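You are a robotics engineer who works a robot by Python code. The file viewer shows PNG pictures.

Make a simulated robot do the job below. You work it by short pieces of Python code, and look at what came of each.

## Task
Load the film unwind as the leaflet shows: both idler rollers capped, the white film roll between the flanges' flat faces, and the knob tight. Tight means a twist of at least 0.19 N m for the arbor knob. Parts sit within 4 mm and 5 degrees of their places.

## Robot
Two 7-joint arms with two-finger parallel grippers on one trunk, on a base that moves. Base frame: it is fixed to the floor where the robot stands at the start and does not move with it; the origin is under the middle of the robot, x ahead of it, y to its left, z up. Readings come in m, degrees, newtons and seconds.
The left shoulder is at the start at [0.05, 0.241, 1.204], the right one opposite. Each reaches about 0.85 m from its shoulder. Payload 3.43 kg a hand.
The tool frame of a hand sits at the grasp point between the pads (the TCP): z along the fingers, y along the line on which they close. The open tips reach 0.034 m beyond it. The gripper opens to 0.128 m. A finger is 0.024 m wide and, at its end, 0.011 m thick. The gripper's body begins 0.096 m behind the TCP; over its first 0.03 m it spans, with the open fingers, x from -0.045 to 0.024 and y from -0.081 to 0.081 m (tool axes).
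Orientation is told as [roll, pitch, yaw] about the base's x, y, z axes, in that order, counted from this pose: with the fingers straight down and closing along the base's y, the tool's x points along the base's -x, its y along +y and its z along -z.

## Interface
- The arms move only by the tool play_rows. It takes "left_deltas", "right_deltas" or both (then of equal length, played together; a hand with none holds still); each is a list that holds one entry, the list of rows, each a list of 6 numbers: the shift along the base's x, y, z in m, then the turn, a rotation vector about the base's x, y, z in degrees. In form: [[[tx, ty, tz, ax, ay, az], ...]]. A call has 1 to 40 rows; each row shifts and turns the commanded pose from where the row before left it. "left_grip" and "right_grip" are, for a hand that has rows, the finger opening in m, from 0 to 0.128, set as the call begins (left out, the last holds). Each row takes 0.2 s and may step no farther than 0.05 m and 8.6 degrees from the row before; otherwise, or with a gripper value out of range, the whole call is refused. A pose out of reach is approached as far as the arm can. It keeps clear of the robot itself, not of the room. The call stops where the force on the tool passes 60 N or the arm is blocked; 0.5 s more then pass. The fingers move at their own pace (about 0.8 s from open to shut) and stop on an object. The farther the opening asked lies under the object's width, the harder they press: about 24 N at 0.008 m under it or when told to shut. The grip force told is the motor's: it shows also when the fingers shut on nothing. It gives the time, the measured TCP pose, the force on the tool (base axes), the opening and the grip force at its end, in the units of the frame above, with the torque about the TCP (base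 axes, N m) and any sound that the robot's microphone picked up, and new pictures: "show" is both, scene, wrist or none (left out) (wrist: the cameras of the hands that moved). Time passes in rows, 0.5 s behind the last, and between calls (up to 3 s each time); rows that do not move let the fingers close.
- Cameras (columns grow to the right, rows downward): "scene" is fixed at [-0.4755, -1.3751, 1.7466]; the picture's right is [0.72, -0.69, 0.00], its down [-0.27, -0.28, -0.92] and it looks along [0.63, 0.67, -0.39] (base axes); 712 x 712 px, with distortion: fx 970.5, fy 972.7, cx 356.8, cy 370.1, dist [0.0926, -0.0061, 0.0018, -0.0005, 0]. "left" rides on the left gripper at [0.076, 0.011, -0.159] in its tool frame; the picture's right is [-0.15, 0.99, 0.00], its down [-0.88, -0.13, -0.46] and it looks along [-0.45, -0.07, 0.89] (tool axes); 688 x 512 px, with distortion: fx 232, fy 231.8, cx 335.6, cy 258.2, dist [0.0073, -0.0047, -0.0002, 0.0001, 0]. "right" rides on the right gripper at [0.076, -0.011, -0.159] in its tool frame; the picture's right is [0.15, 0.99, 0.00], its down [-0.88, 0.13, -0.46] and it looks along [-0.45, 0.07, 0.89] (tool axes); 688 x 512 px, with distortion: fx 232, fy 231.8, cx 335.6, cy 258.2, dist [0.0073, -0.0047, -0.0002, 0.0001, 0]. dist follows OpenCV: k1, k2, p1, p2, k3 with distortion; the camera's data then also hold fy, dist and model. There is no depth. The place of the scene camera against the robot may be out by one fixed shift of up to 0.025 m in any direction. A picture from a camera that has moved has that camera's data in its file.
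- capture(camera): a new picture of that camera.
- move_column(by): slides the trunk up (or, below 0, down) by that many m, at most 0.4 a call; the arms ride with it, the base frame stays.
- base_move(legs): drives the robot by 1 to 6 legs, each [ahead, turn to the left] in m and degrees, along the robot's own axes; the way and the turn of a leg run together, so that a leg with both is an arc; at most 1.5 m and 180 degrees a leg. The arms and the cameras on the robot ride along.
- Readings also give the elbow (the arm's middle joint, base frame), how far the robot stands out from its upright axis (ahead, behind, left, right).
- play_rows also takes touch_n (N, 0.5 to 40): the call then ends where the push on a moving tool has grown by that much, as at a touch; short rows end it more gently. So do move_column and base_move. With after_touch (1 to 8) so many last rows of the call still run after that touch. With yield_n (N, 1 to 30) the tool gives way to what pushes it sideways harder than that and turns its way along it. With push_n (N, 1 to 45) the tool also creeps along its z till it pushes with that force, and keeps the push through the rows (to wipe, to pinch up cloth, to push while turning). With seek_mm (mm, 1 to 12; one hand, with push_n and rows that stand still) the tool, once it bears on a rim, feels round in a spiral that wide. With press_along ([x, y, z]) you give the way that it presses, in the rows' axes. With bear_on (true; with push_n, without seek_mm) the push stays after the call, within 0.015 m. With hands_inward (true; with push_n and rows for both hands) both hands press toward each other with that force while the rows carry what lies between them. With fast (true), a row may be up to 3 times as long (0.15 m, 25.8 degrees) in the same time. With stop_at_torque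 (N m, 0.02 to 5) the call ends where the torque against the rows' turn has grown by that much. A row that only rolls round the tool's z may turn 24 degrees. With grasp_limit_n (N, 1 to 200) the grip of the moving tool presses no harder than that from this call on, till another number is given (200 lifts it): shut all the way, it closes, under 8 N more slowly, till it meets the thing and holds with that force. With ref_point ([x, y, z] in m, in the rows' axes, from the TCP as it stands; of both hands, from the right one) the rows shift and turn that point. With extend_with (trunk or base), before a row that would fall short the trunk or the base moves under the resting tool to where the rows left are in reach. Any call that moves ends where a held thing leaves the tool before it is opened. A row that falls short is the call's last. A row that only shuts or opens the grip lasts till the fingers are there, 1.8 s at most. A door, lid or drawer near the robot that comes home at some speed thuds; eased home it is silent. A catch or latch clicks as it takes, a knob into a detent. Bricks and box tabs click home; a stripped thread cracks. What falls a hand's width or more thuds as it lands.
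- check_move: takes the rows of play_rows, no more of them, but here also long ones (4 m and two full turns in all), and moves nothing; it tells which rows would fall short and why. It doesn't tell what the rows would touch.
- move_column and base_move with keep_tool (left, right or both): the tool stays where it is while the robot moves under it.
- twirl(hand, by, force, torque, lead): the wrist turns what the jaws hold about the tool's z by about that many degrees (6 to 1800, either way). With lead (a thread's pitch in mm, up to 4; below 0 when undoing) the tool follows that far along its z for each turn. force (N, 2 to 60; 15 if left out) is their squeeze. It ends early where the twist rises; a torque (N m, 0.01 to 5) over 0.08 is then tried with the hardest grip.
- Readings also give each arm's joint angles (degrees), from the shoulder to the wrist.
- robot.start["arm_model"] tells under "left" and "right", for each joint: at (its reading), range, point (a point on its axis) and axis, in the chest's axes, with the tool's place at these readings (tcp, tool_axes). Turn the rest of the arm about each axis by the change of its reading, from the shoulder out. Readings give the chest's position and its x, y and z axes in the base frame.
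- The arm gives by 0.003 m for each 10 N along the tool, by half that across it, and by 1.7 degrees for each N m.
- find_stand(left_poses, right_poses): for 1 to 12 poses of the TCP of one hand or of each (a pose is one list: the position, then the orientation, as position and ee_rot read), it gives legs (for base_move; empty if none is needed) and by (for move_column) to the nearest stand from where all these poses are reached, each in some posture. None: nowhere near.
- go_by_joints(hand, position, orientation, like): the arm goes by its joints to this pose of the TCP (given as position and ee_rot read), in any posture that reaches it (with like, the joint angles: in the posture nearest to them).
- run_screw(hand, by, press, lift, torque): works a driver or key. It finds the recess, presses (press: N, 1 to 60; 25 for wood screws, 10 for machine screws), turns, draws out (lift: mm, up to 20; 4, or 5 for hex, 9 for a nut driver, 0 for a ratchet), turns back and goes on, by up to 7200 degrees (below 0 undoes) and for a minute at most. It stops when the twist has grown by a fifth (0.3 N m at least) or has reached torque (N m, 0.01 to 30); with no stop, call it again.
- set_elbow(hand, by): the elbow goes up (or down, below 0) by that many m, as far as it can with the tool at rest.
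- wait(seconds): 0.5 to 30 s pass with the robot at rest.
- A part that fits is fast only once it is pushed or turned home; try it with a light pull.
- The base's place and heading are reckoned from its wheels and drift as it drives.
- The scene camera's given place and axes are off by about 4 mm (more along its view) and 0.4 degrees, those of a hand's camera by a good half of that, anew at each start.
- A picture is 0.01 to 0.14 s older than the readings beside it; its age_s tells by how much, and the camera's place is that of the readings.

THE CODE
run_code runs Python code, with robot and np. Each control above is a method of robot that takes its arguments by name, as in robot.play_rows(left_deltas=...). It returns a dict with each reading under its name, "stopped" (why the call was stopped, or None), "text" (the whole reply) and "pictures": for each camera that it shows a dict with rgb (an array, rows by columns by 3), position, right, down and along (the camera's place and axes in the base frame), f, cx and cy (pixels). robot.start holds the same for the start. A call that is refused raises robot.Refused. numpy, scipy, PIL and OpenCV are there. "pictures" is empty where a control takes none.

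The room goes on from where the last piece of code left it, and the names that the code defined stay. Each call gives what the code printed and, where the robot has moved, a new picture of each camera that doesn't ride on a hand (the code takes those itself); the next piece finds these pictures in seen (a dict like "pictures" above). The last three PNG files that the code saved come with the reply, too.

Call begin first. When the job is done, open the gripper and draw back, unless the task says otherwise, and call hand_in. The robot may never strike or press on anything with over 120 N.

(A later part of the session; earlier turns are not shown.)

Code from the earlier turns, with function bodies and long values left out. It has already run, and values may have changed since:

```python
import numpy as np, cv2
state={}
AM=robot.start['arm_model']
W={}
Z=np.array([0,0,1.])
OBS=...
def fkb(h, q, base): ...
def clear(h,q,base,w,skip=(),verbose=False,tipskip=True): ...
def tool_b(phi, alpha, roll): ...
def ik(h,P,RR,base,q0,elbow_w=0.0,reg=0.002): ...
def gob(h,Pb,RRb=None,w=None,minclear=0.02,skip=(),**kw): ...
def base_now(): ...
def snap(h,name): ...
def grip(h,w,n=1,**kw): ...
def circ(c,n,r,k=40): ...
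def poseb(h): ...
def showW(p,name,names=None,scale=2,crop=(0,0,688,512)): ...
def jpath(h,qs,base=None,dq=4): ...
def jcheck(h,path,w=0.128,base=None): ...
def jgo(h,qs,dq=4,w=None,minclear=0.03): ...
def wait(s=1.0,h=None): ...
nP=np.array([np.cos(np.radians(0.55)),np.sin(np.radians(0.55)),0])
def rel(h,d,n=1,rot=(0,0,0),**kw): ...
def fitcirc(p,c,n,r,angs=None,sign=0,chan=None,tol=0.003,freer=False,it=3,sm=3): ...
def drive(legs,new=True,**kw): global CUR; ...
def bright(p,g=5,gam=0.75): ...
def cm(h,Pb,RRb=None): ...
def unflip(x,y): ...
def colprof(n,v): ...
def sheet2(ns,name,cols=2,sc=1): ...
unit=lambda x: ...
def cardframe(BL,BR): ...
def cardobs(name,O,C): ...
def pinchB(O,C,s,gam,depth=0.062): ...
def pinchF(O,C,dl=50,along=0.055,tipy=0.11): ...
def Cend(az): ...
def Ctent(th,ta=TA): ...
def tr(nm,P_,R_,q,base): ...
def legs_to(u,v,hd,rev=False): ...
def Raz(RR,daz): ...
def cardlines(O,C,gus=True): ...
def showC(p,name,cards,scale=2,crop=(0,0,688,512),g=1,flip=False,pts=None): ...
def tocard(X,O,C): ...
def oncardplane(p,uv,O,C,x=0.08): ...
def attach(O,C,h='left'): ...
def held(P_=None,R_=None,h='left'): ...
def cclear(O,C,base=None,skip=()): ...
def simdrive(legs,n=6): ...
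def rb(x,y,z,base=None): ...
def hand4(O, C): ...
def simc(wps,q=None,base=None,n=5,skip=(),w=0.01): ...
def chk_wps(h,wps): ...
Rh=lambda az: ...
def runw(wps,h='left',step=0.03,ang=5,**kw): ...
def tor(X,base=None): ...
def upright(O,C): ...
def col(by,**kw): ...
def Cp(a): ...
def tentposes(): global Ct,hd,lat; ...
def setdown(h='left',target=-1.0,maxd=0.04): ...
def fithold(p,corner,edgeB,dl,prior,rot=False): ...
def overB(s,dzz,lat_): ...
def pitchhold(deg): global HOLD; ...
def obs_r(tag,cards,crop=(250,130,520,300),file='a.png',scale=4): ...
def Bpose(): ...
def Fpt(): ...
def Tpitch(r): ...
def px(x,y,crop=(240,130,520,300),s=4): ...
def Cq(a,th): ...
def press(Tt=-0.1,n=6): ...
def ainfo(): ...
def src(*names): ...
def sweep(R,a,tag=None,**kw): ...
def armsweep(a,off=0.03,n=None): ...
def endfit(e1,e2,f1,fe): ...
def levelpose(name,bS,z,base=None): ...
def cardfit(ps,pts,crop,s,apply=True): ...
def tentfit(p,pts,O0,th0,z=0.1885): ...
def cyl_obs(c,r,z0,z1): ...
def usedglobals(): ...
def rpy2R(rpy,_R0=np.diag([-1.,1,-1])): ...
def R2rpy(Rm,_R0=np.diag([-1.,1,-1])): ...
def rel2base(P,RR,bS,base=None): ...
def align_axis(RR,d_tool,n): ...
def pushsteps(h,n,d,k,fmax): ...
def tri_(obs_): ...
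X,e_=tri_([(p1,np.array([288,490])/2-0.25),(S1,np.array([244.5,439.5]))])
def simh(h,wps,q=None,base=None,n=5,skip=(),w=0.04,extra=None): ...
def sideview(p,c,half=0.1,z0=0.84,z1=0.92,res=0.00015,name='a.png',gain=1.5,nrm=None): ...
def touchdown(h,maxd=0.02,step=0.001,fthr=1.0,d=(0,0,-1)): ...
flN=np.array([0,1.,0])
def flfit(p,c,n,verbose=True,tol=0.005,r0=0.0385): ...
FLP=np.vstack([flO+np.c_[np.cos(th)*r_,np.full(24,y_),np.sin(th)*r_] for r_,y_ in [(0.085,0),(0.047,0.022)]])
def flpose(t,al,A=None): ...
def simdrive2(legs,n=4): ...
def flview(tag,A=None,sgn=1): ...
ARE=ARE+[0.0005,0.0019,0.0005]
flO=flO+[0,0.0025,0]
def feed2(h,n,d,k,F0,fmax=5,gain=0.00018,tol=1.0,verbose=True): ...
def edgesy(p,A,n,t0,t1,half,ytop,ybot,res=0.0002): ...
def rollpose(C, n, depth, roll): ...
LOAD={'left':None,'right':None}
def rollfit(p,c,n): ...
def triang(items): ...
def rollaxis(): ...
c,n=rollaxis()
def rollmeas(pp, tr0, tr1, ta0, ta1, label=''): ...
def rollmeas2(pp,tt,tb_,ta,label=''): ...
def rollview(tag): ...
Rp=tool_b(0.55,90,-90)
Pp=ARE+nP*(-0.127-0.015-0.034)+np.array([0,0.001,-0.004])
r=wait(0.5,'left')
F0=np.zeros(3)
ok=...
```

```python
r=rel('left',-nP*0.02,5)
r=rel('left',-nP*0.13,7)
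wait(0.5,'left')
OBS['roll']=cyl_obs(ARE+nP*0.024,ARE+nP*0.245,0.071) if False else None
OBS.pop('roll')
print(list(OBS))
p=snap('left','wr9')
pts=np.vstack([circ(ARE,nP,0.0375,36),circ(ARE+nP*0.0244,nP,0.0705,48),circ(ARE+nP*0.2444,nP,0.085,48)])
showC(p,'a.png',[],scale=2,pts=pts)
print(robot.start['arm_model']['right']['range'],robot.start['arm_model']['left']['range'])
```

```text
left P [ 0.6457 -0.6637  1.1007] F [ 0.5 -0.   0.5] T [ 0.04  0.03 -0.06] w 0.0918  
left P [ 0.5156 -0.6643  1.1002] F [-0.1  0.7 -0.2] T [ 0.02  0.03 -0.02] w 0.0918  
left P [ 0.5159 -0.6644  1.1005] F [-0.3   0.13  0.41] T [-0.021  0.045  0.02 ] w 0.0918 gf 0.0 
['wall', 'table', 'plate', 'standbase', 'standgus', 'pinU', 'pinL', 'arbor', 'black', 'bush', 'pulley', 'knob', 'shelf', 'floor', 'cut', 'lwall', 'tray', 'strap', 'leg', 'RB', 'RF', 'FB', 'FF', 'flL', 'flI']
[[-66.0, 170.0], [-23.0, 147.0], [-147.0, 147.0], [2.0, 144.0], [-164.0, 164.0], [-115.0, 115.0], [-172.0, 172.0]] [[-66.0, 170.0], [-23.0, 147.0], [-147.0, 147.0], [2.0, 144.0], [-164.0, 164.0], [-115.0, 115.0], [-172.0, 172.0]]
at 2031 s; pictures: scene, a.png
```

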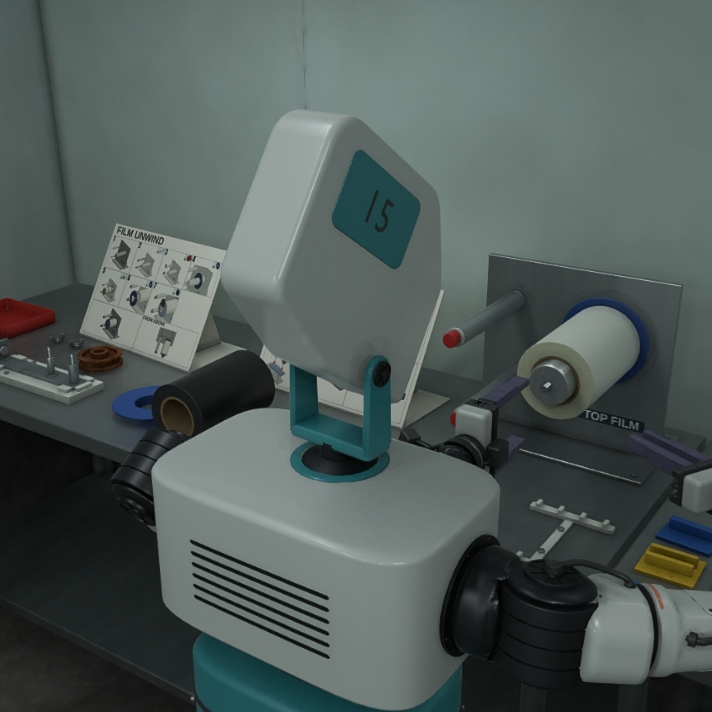

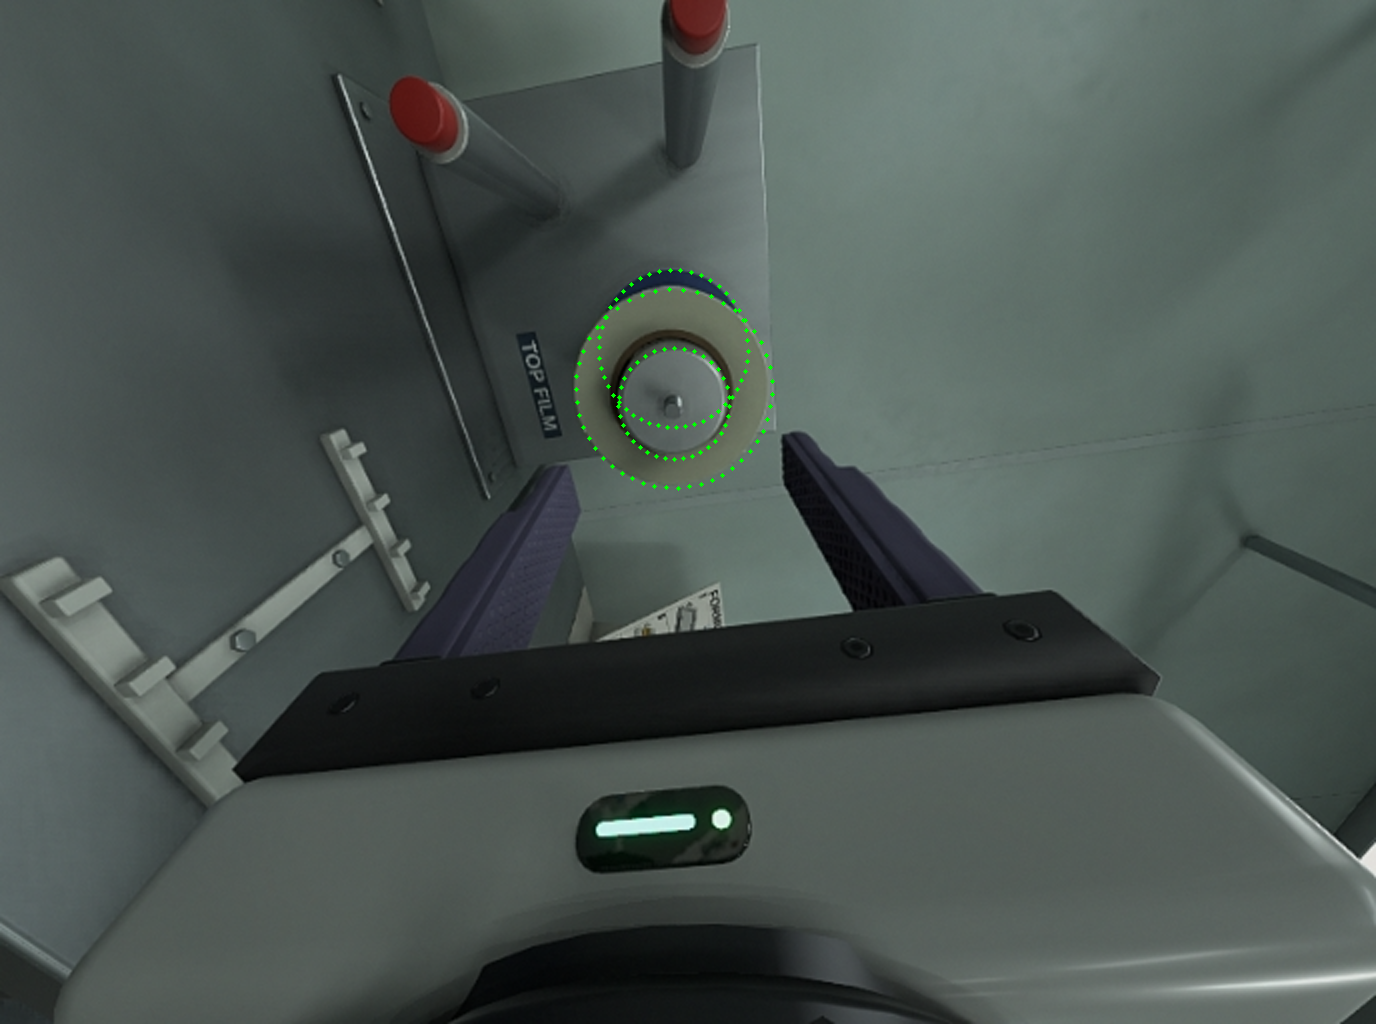

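```python
def axcyl(A,n,t0,t1,r):
    A=np.array(A,float); n=np.array(n,float)
    def f_(X):
        d=X-A; t=d@n; dr=np.linalg.norm(d-t[...,None]*n,axis=-1)-r; dz=np.maximum(t0-t,t-t1)
        return np.minimum(np.maximum(dr,dz),0)+np.hypot(np.maximum(dr,0),np.maximum(dz,0))
    return f_
OBS['roll']=axcyl(ARE,nP,0.0244,0.245,0.071)
print(flO,flN,FLP.shape)
print({k:np.round(v,3).tolist() for k,v in W.items()})
```

```text
[0.0006 0.0001 0.086 ] [0. 1. 0.] (48, 3)
{'plateTL': [1.013, -0.202, 1.22], 'plateTR': [1.085, -0.576, 1.22], 'baseFL': [0.907, -0.227, 0.867], 'baseFR': [0.989, -0.597, 0.867], 'pinU': [0.755, -0.329, 1.141], 'pinL': [0.757, -0.35, 0.992], 'pinUroot': [1.011, -0.275, 1.141], 'pinLroot': [1.014, -0.294, 0.991], 'stud': [0.772, -0.521, 1.103], 'cap1': [1.05, -0.144, 0.878], 'bush': [0.791, -0.201, 0.899], 'leaf2TR': [0.99, -0.105, 1.126], 'leaf2TL': [0.924, 0.31, 1.127], 'leaf2BR': [0.843, -0.128, 0.865], 'leaf2back': [1.031, -0.098, 0.864], 'pulley': [0.675, -0.189, 0.899], 'leaf1BR': [0.697, 0.426, 0.866], 'leaf1BL': [0.649, 0.848, 0.862], 'leaf1TR': [0.845, 0.444, 1.124], 'leaf2backL': [0.965, 0.315, 0.863], 'cap2': [1.079, 0.042, 0.881], 'gusR': [1.01, -0.018, 0.875], 'gusL': [0.966, 0.234, 0.863], 'baseBL': [1.125, -0.177, 0.884], 'hole1': [0.678, 0.346, 0.87], 'hole2': [0.686, 0.271, 0.87], 'leaf1back': [0.884, 0.448, 0.864], 'stgus': [1.136, -0.243, 0.884], 'boltB': [1.11, -0.196, 0.903], 'boltF': [0.928, -0.241, 0.871], 'cb1': [0.753, -0.587, 0.866], 'cb2': [0.675, -0.604, 0.867], 'boltFR': [1.004, -0.573, 0.868]}
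at 2031 s; pictures: none, as the robot has not moved
```

```python
FL2=np.array([0.575,0.20,0.8785])
lo_,hi_=np.array(AM['right']['range']).T
def margin(q): return float(np.min(np.minimum(q-lo_,hi_-q)))
def pickpose(az,depth,C=None,z=0.8815):
    C=FL2 if C is None else C; RR=tool_b(az,87,-90); d=unit([RR[0,2],RR[1,2],0]); tip=np.r_[(C-d*(0.085-depth))[:2],z]; return tip-RR[:,2]*0.034,RR
seeds=[np.array(s,float) for s in ([20,30,-20,100,0,0,-60],[20,30,-20,100,0,0,60],[70,90,-90,100,10,40,-110],[70,90,-90,100,10,40,0],[0,20,0,90,0,0,120],[40,40,-40,90,90,20,0])]
for base in [(-0.15,0.35,0,1.10),(-0.15,0.2,0,1.10),(-0.1,0.1,20,1.10),(-0.1,0.3,20,1.10)]:
    for az in (0,15):
        P_,R_=pickpose(az,0.03)
        for s in seeds:
            q,e,a=ik('right',P_,R_,base,s)
            if e<0.002 and a<0.5:
                o=clear('right',q,base,0.012,skip=('flL',)); k=min(o,key=lambda n:o[n][0])
                print(base,az,np.round(q),'m',round(margin(q)),k,round(float(o[k][0]),3),o[k][1],np.round(fkb('right',q,base)[2][3],2))
```

```text
(-0.15, 0.35, 0, 1.1) 0 [  54.   37.  -83.  102.  -32.  -65. -172.] m 0 table 0.033 body [ 0.11 -0.06  0.95]
(-0.15, 0.35, 0, 1.1) 0 [  8. -20.   0. 102.  -9. -23.  78.] m 3 table 0.033 body [-0.04  0.22  0.82]
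(-0.15, 0.35, 0, 1.1) 0 [  66.   37.  -99.  102.  -27.  -70. -163.] m 9 table 0.033 body [ 0.14 -0.06  0.99]
(-0.15, 0.35, 0, 1.1) 0 [ 48.  36. -75. 102. 146.  62.   3.] m 18 table 0.033 body [ 0.1  -0.06  0.93]
(-0.15, 0.35, 0, 1.1) 0 [  9.  -7. -10. 102. -27. -27. 109.] m 16 table 0.033 body [-0.03  0.15  0.8 ]
(-0.15, 0.35, 0, 1.1) 0 [ 28.  26. -48. 102. 141.  51. -16.] m 23 table 0.033 body [ 0.05 -0.02  0.86]
(-0.15, 0.35, 0, 1.1) 15 [  44.   47.  -69.  102.  -37.  -36. -172.] m 0 table 0.02 box [ 0.06 -0.1   0.94]
(-0.15, 0.35, 0, 1.1) 15 [ 12.  11. -10. 102.  18. -24.  86.] m 34 table 0.02 box [-0.02  0.06  0.8 ]
(-0.15, 0.35, 0, 1.1) 15 [  63.   49.  -93.  102.  -39.  -44. -156.] m 16 table 0.02 box [ 0.09 -0.11  1.  ]
(-0.15, 0.35, 0, 1.1) 15 [ 60.  49. -89. 102. 141.  43.  21.] m 23 table 0.02 box [ 0.09 -0.11  0.99]
(-0.15, 0.35, 0, 1.1) 15 [ 14.  20. -20. 102.   2. -22. 112.] m 42 table 0.02 box [-0.01  0.01  0.82]
(-0.15, 0.35, 0, 1.1) 15 [ 36.  44. -57. 102. 146.  32.  -2.] m 18 table 0.02 box [ 0.05 -0.09  0.92]
(-0.15, 0.2, 0, 1.1) 0 [  61.   12.  -91.   86.  -27.  -77. -172.] m 0 table 0.033 body [ 0.17 -0.08  0.95]
(-0.15, 0.2, 0, 1.1) 0 [ 13. -23. -21.  86. -66. -29. 137.] m 0 table 0.034 body [-0.02  0.09  0.83]
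(-0.15, 0.2, 0, 1.1) 0 [  71.   10. -104.   86.  -18.  -81. -162.] m 10 table 0.033 body [ 0.19 -0.08  0.99]
(-0.15, 0.2, 0, 1.1) 0 [ 39.   7. -64.  86. 136.  64. -11.] m 28 table 0.033 body [ 0.1  -0.06  0.87]
(-0.15, 0.2, 0, 1.1) 0 [ 13. -23. -21.  86. -66. -29. 137.] m 0 table 0.034 body [-0.02  0.09  0.83]
(-0.15, 0.2, 0, 1.1) 0 [ 27.  -2. -47.  86. 126.  52. -23.] m 21 table 0.033 body [ 0.05 -0.02  0.83]
(-0.15, 0.2, 0, 1.1) 15 [  58.   25.  -87.   94.  -32.  -55. -172.] m 0 table 0.02 box [ 0.15 -0.16  0.95]
(-0.15, 0.2, 0, 1.1) 15 [ 11. -18. -12.  94.  -3. -22.  78.] m 5 table 0.02 box [-0.02  0.06  0.82]
(-0.15, 0.2, 0, 1.1) 15 [  68.   25.  -99.   94.  -29.  -60. -163.] m 9 table 0.02 box [ 0.17 -0.15  0.99]
(-0.15, 0.2, 0, 1.1) 15 [ 52.  25. -80.  94. 147.  52.   3.] m 17 table 0.02 box [ 0.13 -0.15  0.93]
(-0.15, 0.2, 0, 1.1) 15 [ 15.  -7. -22.  94. -19. -25. 107.] m 16 table 0.02 box [-0.    0.01  0.81]
(-0.15, 0.2, 0, 1.1) 15 [ 36.  19. -57.  94. 144.  43. -17.] m 20 table 0.02 box [ 0.08 -0.12  0.86]
(-0.1, 0.1, 20, 1.1) 0 [  59.   18.  -92.   98.  -27. -102. -172.] m 0 table 0.033 body [ 0.3  -0.09  0.94]
(-0.1, 0.1, 20, 1.1) 0 [  9. -11. -30.  98. -75. -54. 151.] m 12 table 0.033 body [ 0.07 -0.02  0.8 ]
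(-0.1, 0.1, 20, 1.1) 0 [  72.   16. -108.   98.  -12. -106. -159.] m 9 table 0.033 body [ 0.32 -0.07  1.  ]
(-0.1, 0.1, 20, 1.1) 0 [ 29.   9. -56.  98. 125.  81. -16.] m 32 table 0.033 body [ 0.19 -0.09  0.83]
(-0.1, 0.1, 20, 1.1) 0 [  7. -15. -27.  98. -78. -51. 150.] m 8 table 0.033 body [ 0.05 -0.01  0.81]
(-0.1, 0.1, 20, 1.1) 0 [ 16.  -2. -40.  98. 113.  65. -25.] m 21 table 0.033 body [ 0.11 -0.05  0.81]
(-0.1, 0.1, 20, 1.1) 15 [  56.   34.  -91.  110.  -31.  -84. -172.] m 0 table 0.02 box [ 0.29 -0.18  0.95]
(-0.1, 0.1, 20, 1.1) 15 [ -3. -23.  -9. 110. -38. -23. 102.] m 0 table 0.02 box [-0.01  0.01  0.82]
(-0.1, 0.1, 20, 1.1) 15 [  64.   33. -100.  110.  -28.  -87. -166.] m 6 table 0.02 box [ 0.31 -0.17  0.98]
(-0.1, 0.1, 20, 1.1) 15 [ 38.  31. -70. 110. 140.  75.  -5.] m 24 table 0.02 box [ 0.24 -0.18  0.89]
(-0.1, 0.1, 20, 1.1) 15 [ -3. -21. -10. 110. -40. -24. 107.] m 2 table 0.02 box [-0.    0.    0.81]
(-0.1, 0.1, 20, 1.1) 15 [ 19.  20. -46. 110. 132.  60. -22.] m 32 table 0.02 box [ 0.16 -0.16  0.82]
(-0.1, 0.3, 20, 1.1) 0 [  38.   55.  -76.  124.  -38.  -88. -172.] m 0 table 0.033 body [ 0.23 -0.09  0.95]
(-0.1, 0.3, 20, 1.1) 0 [-10. -23.   8. 124. -23. -22.  90.] m 0 table 0.033 body [-0.04  0.19  0.81]
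(-0.1, 0.3, 20, 1.1) 0 [  57.   55.  -98.  124.  -32.  -95. -163.] m 9 table 0.033 body [ 0.26 -0.08  0.99]
(-0.1, 0.3, 20, 1.1) 0 [ 36.  54. -74. 124. 142.  87.   7.] m 20 table 0.033 body [ 0.22 -0.1   0.94]
(-0.1, 0.3, 20, 1.1) 0 [-11. -15.   3. 124. -35. -26. 109.] m 8 table 0.033 body [-0.03  0.15  0.8 ]
(-0.1, 0.3, 20, 1.1) 0 [  3.  37. -33. 124. 132.  67. -15.] m 20 table 0.033 body [ 0.12 -0.07  0.85]
(-0.1, 0.3, 20, 1.1) 15 [   8.   66.  -44.  127.  -44.  -57. -170.] m 2 table 0.02 box [ 0.16 -0.16  0.96]
(-0.1, 0.3, 20, 1.1) 15 [-14.   3.  10. 127.  10. -26.  85.] m 17 table 0.02 box [-0.02  0.06  0.79]
(-0.1, 0.3, 20, 1.1) 15 [  53.   72.  -96.  127.  -42.  -69. -155.] m 17 table 0.02 box [ 0.21 -0.15  1.03]
(-0.1, 0.3, 20, 1.1) 15 [ 49.  72. -91. 127. 137.  68.  24.] m 17 table 0.02 box [ 0.21 -0.15  1.02]
(-0.1, 0.3, 20, 1.1) 15 [-15.  15.   4. 127.  -9. -26. 114.] m 17 table 0.02 box [ 0.   -0.01  0.81]
(-0.1, 0.3, 20, 1.1) 15 [  5.  64. -41. 127. 136.  56.   9.] m 17 table 0.02 box [ 0.15 -0.16  0.96]
at 2031 s; pictures: none, as the robot has not moved
```

```python
b_=base_now()
qL=np.array([-25,15,10,130,0,-20,-80.]); qR=np.array([-25,15,10,130,0,-20,85.])
for h,q in (('left',qL),('right',qR)):
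    P_,R_,pts,_=fkb(h,q,b_); print(h,np.round(P_,3),np.round(R_,2).tolist(),np.round(pts,2).tolist())
qr1=np.array([74,92,-92,107,13,41,-115.])
print('L',jcheck('left',jpath('left',[state['left_joint angles'],[10,25,-15,125,-10,-40,-60],qL]),0.092))
print('R',jcheck('right',jpath('right',[state['right_joint angles'],qr1,[20,50,-30,130,5,0,-10],qR]),0.016))
for q in jpath('right',[state['right_joint angles'],qr1,[20,50,-30,130,5,0,-10],qR],dq=25): print(np.round(q),np.round(fkb('right',q,b_)[0],2),np.round(fkb('right',q,b_)[1][:,2],2))
for q in jpath('left',[state['left_joint angles'],[10,25,-15,125,-10,-40,-60],qL],dq=15): print(np.round(q),np.round(fkb('left',q,b_)[0],2))
```

```text
left [ 0.37  -0.39   0.976] [[-0.06, 0.06, 1.0], [0.99, -0.13, 0.07], [0.13, 0.99, -0.05]] [[-0.05, -0.55, 1.2], [-0.05, -0.48, 1.2], [-0.09, -0.46, 1.12], [-0.16, -0.4, 0.92], [-0.06, -0.4, 0.93], [0.14, -0.41, 0.99], [0.19, -0.4, 0.99]]
right [ 0.368 -1.062  0.976] [[0.05, 0.08, 1.0], [0.92, 0.38, -0.07], [-0.39, 0.92, -0.05]] [[-0.05, -0.9, 1.2], [-0.05, -0.97, 1.2], [-0.09, -0.99, 1.12], [-0.16, -1.05, 0.92], [-0.06, -1.05, 0.93], [0.13, -1.04, 0.99], [0.19, -1.05, 0.99]]
L (0.079, 'knob', 'tip', array([-25.,  15.,  10., 130.,   0., -20., -80.]))
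R (0.146, 'table', 'body', array([-18.,  21.,   3., 130.,   1., -17.,  69.]))
[  77.   72.  -92.   92.   10.   39. -110.] [ 0.46 -0.97  1.09] [ 0.53  0.85 -0.04]
[  74.   92.  -92.  107.   13.   41. -115.] [ 0.37 -1.03  1.1 ] [ 0.58  0.81 -0.03]
[ 63.  84. -80. 112.  11.  33. -94.] [ 0.38 -0.95  1.1 ] [ 0.51  0.86 -0.02]
[ 52.  75. -67. 116.  10.  25. -73.] [ 0.38 -0.88  1.11] [0.46 0.88 0.04]
[ 42.  67. -55. 121.   8.  16. -52.] [ 0.37 -0.83  1.13] [0.46 0.88 0.13]
[ 31.  58. -42. 125.   7.   8. -31.] [ 0.36 -0.8   1.16] [0.5  0.83 0.24]
[ 20.  50. -30. 130.   5.   0. -10.] [ 0.36 -0.81  1.19] [0.58 0.74 0.34]
[  9.  41. -20. 130.   4.  -5.  14.] [ 0.39 -0.85  1.17] [0.72 0.59 0.36]
[ -2.  32. -10. 130.   2. -10.  38.] [ 0.4  -0.91  1.13] [0.87 0.4  0.3 ]
[-14.  24.   0. 130.   1. -15.  61.] [ 0.4  -0.98  1.06] [0.97 0.17 0.16]
[-25.  15.  10. 130.   0. -20.  85.] [ 0.37 -1.06  0.98] [ 1.   -0.07 -0.05]
[ 21.  16. -29. 117. -24. -51. -50.] [ 0.51 -0.58  1.08]
[ 10.  25. -15. 125. -10. -40. -60.] [ 0.48 -0.51  1.09]
[ -2.  22.  -7. 127.  -7. -33. -67.] [ 0.45 -0.48  1.05]
[-13.  18.   2. 128.  -3. -27. -73.] [ 0.42 -0.44  1.01]
[-25.  15.  10. 130.   0. -20. -80.] [ 0.37 -0.39  0.98]
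at 2031 s; pictures: none, as the robot has not moved
```

```python
qL=np.array([-28,15,5,138,0,-20,-80.]); qR=np.array([-28,15,5,138,0,-20,85.])
jgo('left',[[10,25,-15,128,-10,-40,-60],qL],dq=4)
jgo('right',[qr1,[20,50,-30,133,5,0,-10],qR],dq=5)
print(poseb('left')[0],poseb('right')[0],state['stands out'])
b_=base_now()
legs=[[-0.15,0]]; d=np.array([-0.25,0.35])-np.array([b_[0]-0.15,b_[1]]); a=np.degrees(np.arctan2(d[1],d[0])); legs+=[[0,float(a-b_[2])],[float(np.linalg.norm(d)),0],[0,float(-a)]]
print(legs); simdrive2(legs,4)
```

```text
jplan 17 (0.107, 'arbor', 'tip', array([ 29.,   9., -39., 111., -34., -59., -43.]))
   [-28.  40.  -6. 138. -45. -31. -21.] elb [-0.1433 -0.284   0.9843] [('knob', 0.142, 'tip'), ('table', 0.186, 'body'), ('pulley', 0.229, 'tip')]
jplan 49 (0.178, 'table', 'body', array([-23.,  19.,   1., 137.,   1., -18.,  75.]))
   [ 15.  76. -62. 138. 125.  63.  -1.] elb [-0.0203 -1.2632  1.1128] [('table', 0.183, 'body'), ('roll', 0.405, 'tip'), ('arbor', 0.406, 'tip')]
[ 0.3492 -0.451   1.0113] [ 0.3509 -1.0039  1.0115] [0.488, 0.28, 0.517, 0.602]
[[-0.15, 0], [0, 90.09595848378505], [1.0756738383432713, 0], [0, -89.90479670883798]]
[-0.14 -0.73 -0.19]  | l knob 0.17 tip | r table 0.22 body
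[-0.18 -0.73 -0.19]  | l knob 0.19 tip | r table 0.25 body
[-0.21 -0.73 -0.19]  | l knob 0.22 tip | r table 0.29 body
[-0.25 -0.73 -0.19]  | l knob 0.26 tip | r table 0.33 body
[-0.25 -0.73 22.33]  | l knob 0.37 tip | r table 0.23 body
[-0.25 -0.73 44.86]  | l cut 0.37 elbow | r table 0.21 body
[-0.25 -0.73 67.38]  | l cut 0.27 elbow | r table 0.23 elbow
[-0.25 -0.73 89.9 ]  | l cut 0.25 elbow | r table 0.23 elbow
[-0.25 -0.46 89.9 ]  | l cut 0.26 elbow | r table 0.23 elbow
[-0.25 -0.19 89.9 ]  | l cut 0.39 elbow | r black 0.18 elbow
[-0.25  0.08 89.9 ]  | l lwall 0.53 tip | r black 0.17 elbow
[-0.25  0.35 89.9 ]  | l lwall 0.26 tip | r strap 0.16 elbow
[-0.25  0.35 67.43]  | l lwall 0.19 tip | r strap 0.19 elbow
[-0.25  0.35 44.95]  | l lwall 0.20 tip | r strap 0.14 tip
[-0.25  0.35 22.48]  | l lwall 0.27 cam | r strap 0.14 tip
[-0.25  0.35  0.  ]  | l strap 0.20 tip | r black 0.20 tip
at 2047 s; pictures: scene
```

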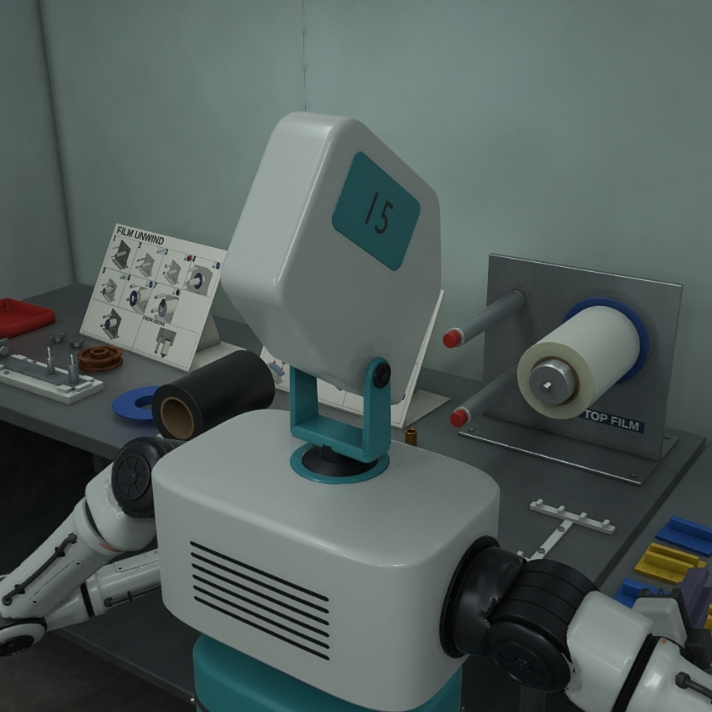

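```python
r=drive(legs)
pl=snap('left','f2L0'); pr=snap('right','f2R0')
pts=circ(FL2+[0,0,0.0025],Z,0.085,48)
showC(pr,'a.png',[],scale=2,pts=pts); showW(pl,'b.png')
```

```text
stand 92 [-0.28    0.3095  2.3106  1.2013] None  [0.488, 0.28, 0.518, 0.601]
at 2061 s; pictures: scene, a.png, b.png
```

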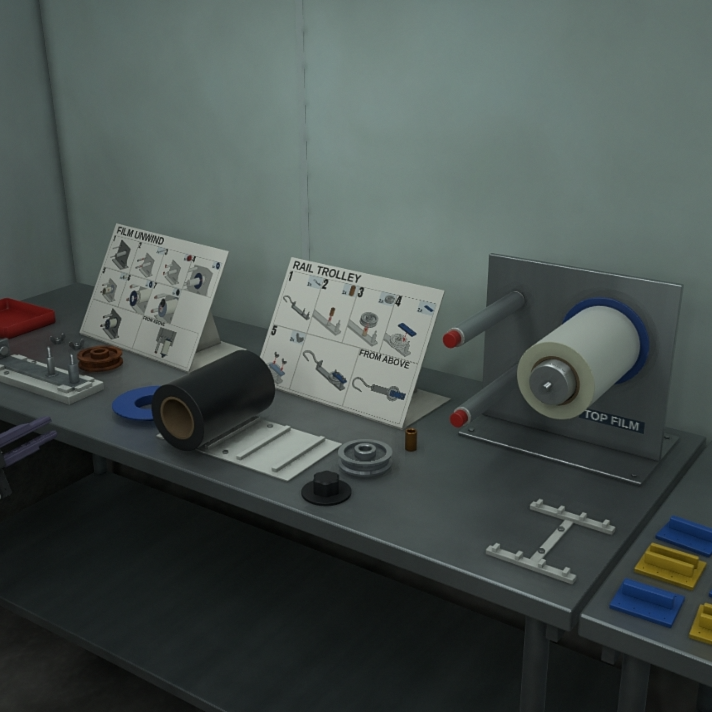

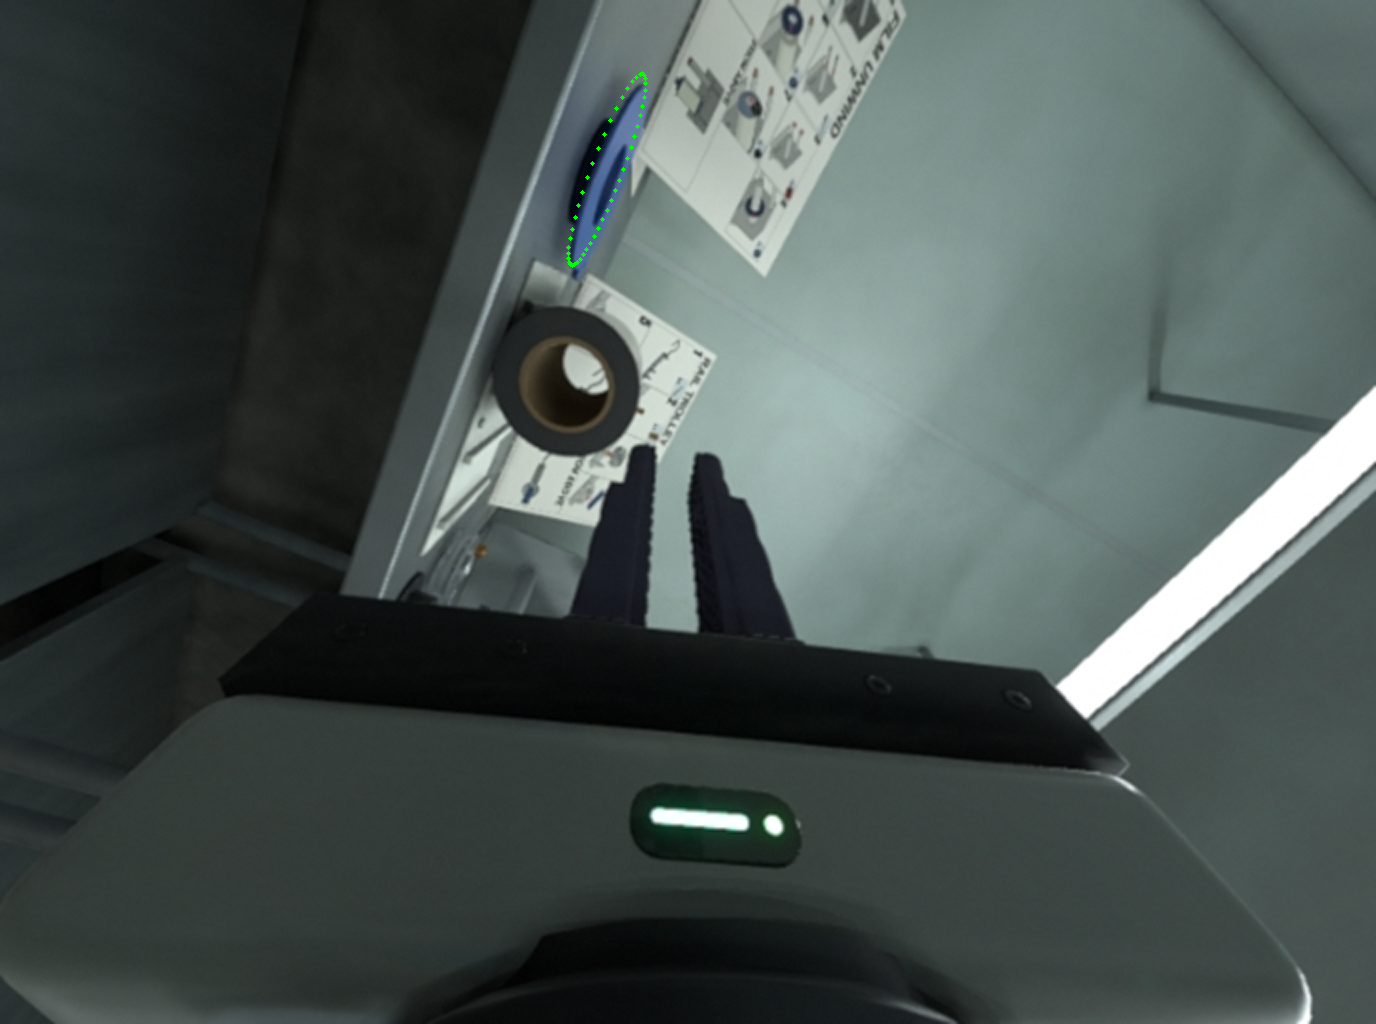

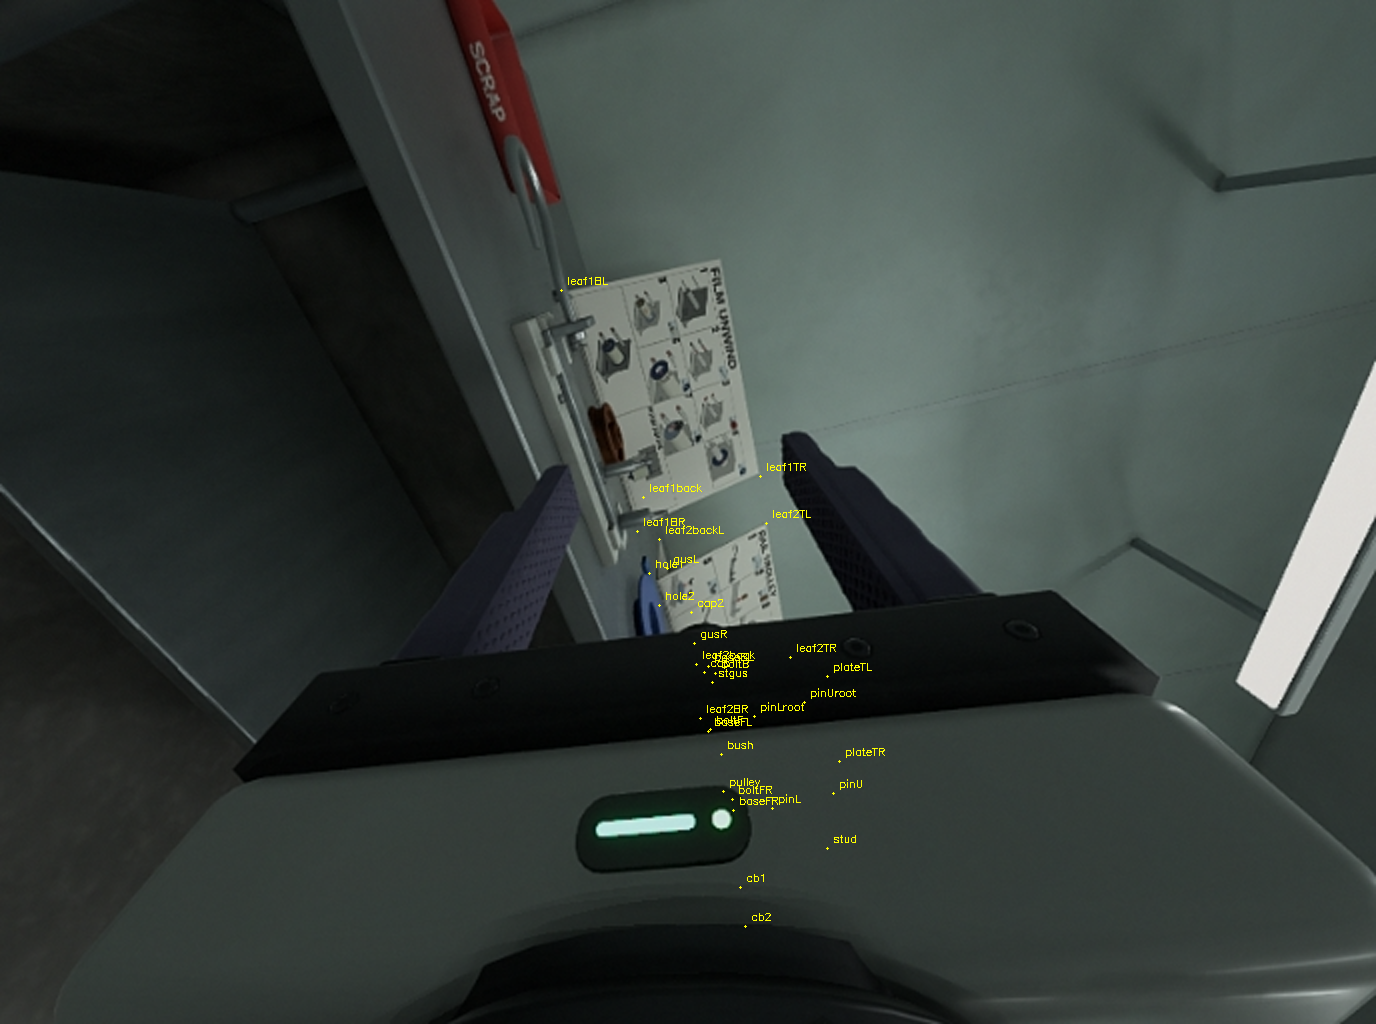

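```python
rel('left',(0,0,0.10),5)
r=drive([[0.11,0]])
b_=base_now(); bb=(b_[0],b_[1],b_[2],1.10)
for az in (0,8):
    P_,R_=pickpose(az,0.03)
    for s in [np.array(state['right_joint angles'])]+seeds[1:2]+seeds[4:5]:
        q,e,a=ik('right',P_,R_,bb,s); o=clear('right',q,bb,0.012,skip=('flL',)); k=min(o,key=lambda n:o[n][0])
        print(az,np.round(q),round(e,4),'m',round(margin(q)),k,round(float(o[k][0]),3),o[k][1],np.round(fkb('right',q,bb)[2][3],2))
print(poseb('right'),poseb('left')[0])
```

```text
left P [0.1591 0.6037 1.0553] F [ 0.   0.5 -0.3] T [-0.01 -0.01  0.01] w 0.0918  
stand 93 [-0.1682  0.3144  2.1091  1.2005] None  [0.49, 0.28, 0.548, 0.601]
0 [ 39.  28. -61.  98. 143.  59.  -7.] 0.0 m 21 table 0.034 body [ 0.08 -0.05  0.89]
0 [ 11. -23.   0.  98. -20. -20.  86.] 0.0 m 0 table 0.033 body [-0.04  0.2   0.82]
0 [ 11. -13.  -8.  98. -33. -25. 109.] 0.0 m 10 table 0.033 body [-0.03  0.15  0.81]
8 [ 40.  36. -62. 100. 146.  48.  -3.] 0.0 m 18 table 0.028 body [ 0.07 -0.08  0.91]
8 [ 11.  -9.  -4. 100.  -0. -25.  82.] 0.0 m 14 table 0.028 body [-0.03  0.13  0.8 ]
8 [ 13.   2. -14. 100. -16. -26. 110.] 0.0 m 25 table 0.028 body [-0.02  0.07  0.8 ]
(array([0.2949, 0.0536, 1.0108]), array([[-0.0721, -0.0307,  0.9969],
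       [ 0.9327,  0.3522,  0.0783],
       [-0.3535,  0.9354,  0.0033]])) [0.2731 0.6076 1.0521]
at 2063 s; pictures: scene
```

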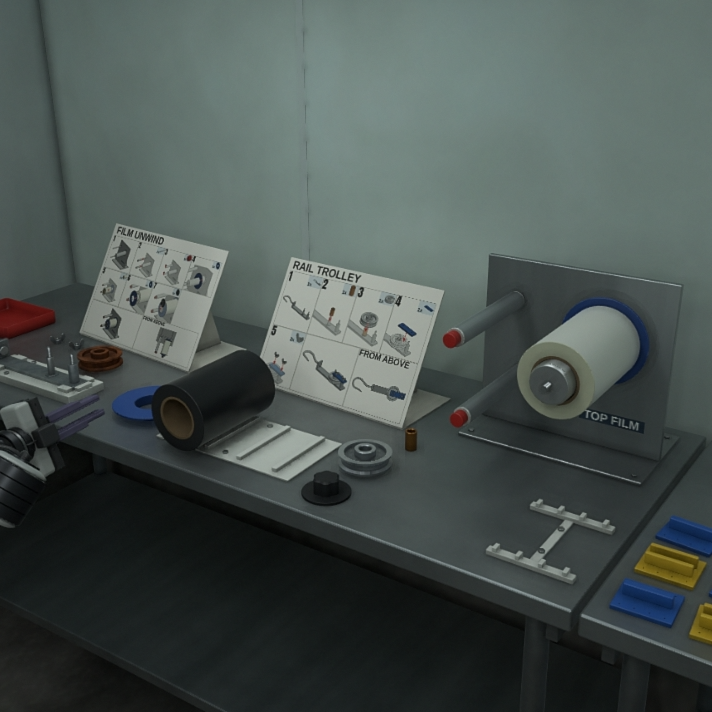

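```python
rel('right',(0,0.03,0.06),4)
col(-0.10)
grip('right',0.012)
wv=[(np.array([0.36,0.17,0.99]),tool_b(6,62,-90))]
simh('right',wv,w=0.012); chk_wps('right',wv)
runw(wv,h='right'); wait(0.7,'right')
p=snap('right','f2R1')
c,r_,e_=fitcirc(p,FL2+[0,0,0.0025],Z,0.085,chan=[-1,0,1],sign=-1,tol=0.012,it=5); print(c,r_,e_)
c,r_,e_=fitcirc(p,c,Z,0.085,chan=[-1,0,1],sign=-1,tol=0.004,freer=True); print(c,r_,e_)
showC(p,'a.png',[],scale=2,pts=np.vstack([circ(c,Z,r_,48),np.c_[np.full(30,0.418),np.linspace(-0.1,0.5,30),np.full(30,0.86)]]))
```

```text
right P [0.2924 0.0739 1.052 ] F [-0.1 -0.8 -0.3] T [-0.01  0.01  0.02] w 0.0159  
col [-0.1714  0.3128  2.1091  1.1006]  
right p [0.2633, 0.1593, 0.951] rot [90.4, -20.7, -73.5] F [-0.2, 0.0, -0.4] T [-0.02, 0.03, 0.02] w 0.0119 gf 0.1 J [19.7, 73.8, -59.2, 143.9, 135.4, 65.8, -11.5]
  | right joints allow a turn about the tool's z of: [240.0, -160.0] | stops so far: 2
[0.36 0.17 0.99] arm ('black', 0.089, 'tip') load  e 0.0056 [  22.  -23.   -5.  134.  163.   93. -104.] elb [0.01 0.2  0.84]
right hand would fall short: row 1 (row 1: joint 4 at its end (1 is at the shoulder); short by 0.119 m and 34.0 degrees; another posture of the arm reaches the last pose; with extend_with the robot looks for a place from which the rows are in reach)
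NOT MOVED: right hand would fall short: row 1, 2, 3, 4 (row 1: joint 4 at its end (1 is at the shoulder); short by 0.021 m and 6.0 degrees; another posture of the arm reaches the last pose; with extend_with the robot looks for a place from which the rows are in reach)
Traceback (most recent call last):
  File "code407", line 6, in <module>
    runw(wv,h='right'); wait(0.7,'right')
    ~~~~^^^^^^^^^^^^^^
  File "code215", line 3, in runw
    r=safe(h,fromb(Pb),B@RRb,quiet=True,step=step,ang=ang,**kw); show(h,np.array(state[h+'_joint angles']),base_now(),state[h+'_gripper_width'],n=2)
  File "code15", line 6, in safe
    print('NOT MOVED:',r['text']); raise RuntimeError('reach')
                                   ^^^^^^^^^^^^^^^^^^^^^^^^^^^
RuntimeError: reach
at 2066 s; pictures: scene
```

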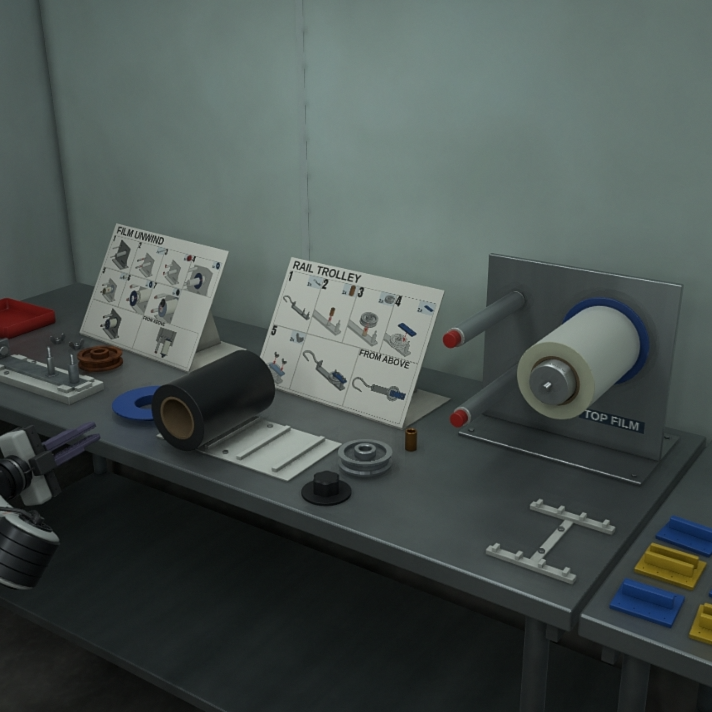

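```python
wv=[(np.array([0.36,0.12,0.96]),tool_b(6,88,-90)),(np.array([0.42,0.17,0.98]),tool_b(6,78,-90))]
simh('right',wv,w=0.012); chk_wps('right',wv)
runw(wv,h='right'); wait(0.7,'right')
p=snap('right','f2R1')
c,r_,e_=fitcirc(p,FL2+[0,0,0.0025],Z,0.085,chan=[-1,0,1],sign=-1,tol=0.012,it=5); print(c,r_,e_)
c,r_,e_=fitcirc(p,c,Z,0.085,chan=[-1,0,1],sign=-1,tol=0.004,freer=True); print(c,r_,e_)
showC(p,'a.png',[],scale=2,pts=np.vstack([circ(c,Z,r_,48),np.c_[np.full(30,0.418),np.linspace(-0.1,0.5,30),np.full(30,0.86)]]))
```

```text
[0.36 0.12 0.96] arm ('black', 0.064, 'tip') load  e 0.0 [ 29.  57. -55. 134. 151.  62.  -8.] elb [-0.   -0.17  0.95]
[0.42 0.17 0.98] arm ('black', 0.062, 'tip') load  e 0.0045 [ 16.  -5. -14. 124. 164.  63. -81.] elb [-0.01  0.11  0.81]
right hand would fall short: row 2 (row 2: joint 5 at its end (1 is at the shoulder); short by 0.042 m and 5.0 degrees; another posture of the arm reaches the last pose; with extend_with the robot looks for a place from which the rows are in reach)
   [ 28.  58. -54. 135. 151.  62.  -8.] elb [-0.0069 -0.1756  0.9478] [('black', 0.064, 'tip'), ('flL', 0.121, 'tip')]
NOT MOVED: right hand would fall short: row 2 (row 2: joint 5 at its end (1 is at the shoulder); short by 0.039 m and 5.0 degrees; another posture of the arm reaches the last pose; with extend_with the robot looks for a place from which the rows are in reach)
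Traceback (most recent call last):
  File "code408", line 3, in <module>
    runw(wv,h='right'); wait(0.7,'right')
    ~~~~^^^^^^^^^^^^^^
  File "code215", line 3, in runw
    r=safe(h,fromb(Pb),B@RRb,quiet=True,step=step,ang=ang,**kw); show(h,np.array(state[h+'_joint angles']),base_now(),state[h+'_gripper_width'],n=2)
  File "code15", line 6, in safe
    print('NOT MOVED:',r['text']); raise RuntimeError('reach')
                                   ^^^^^^^^^^^^^^^^^^^^^^^^^^^
RuntimeError: reach
at 2068 s; pictures: scene
```

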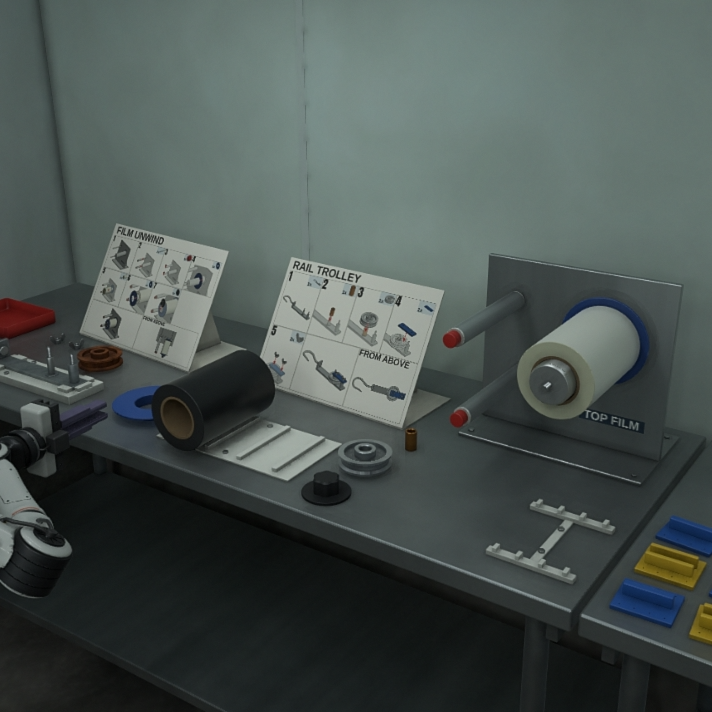

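```python
wait(0.5,'right'); p0=snap('right','f2R1')
col(0.12); wait(0.5,'right'); p=snap('right','f2R2')
c,r_,e_=fitcirc(p,FL2+[0,0,0.0025],Z,0.085,chan=[-1,0,1],sign=-1,tol=0.015,it=6); print(c,r_,e_)
c2,r_,e_=fitcirc(p,c,Z,0.085,chan=[-1,0,1],sign=-1,tol=0.004,freer=True); print(c2,r_,e_)
edge=np.c_[np.full(30,0.418),np.linspace(-0.1,0.5,30),np.full(30,0.86)]
showC(p,'a.png',[],scale=3,crop=(100,40,480,340),pts=np.vstack([circ(c,Z,0.085,48),edge]))
showC(p0,'b.png',[],scale=3,crop=(100,40,480,340),pts=np.vstack([circ(c,Z,0.085,48),edge]))
```

```text
right P [0.3587 0.1203 0.9617] F [-0.13  0.21  0.24] T [ 0.021 -0.045 -0.02 ] w 0.0119 gf 0.0 
col [-0.1702  0.3141  2.1091  1.2203]  
right P [0.3585 0.1186 1.0804] F [-0.47  0.3  -0.31] T [-0.027  0.016  0.01 ] w 0.0119 gf 0.1 
[0.5924 0.1937 0.881 ] 0.085 0.00018405342274232432
[0.5921 0.1937 0.881 ] 0.086650920955337 0.0005339477979263925
at 2071 s; pictures: scene, a.png, b.png
```

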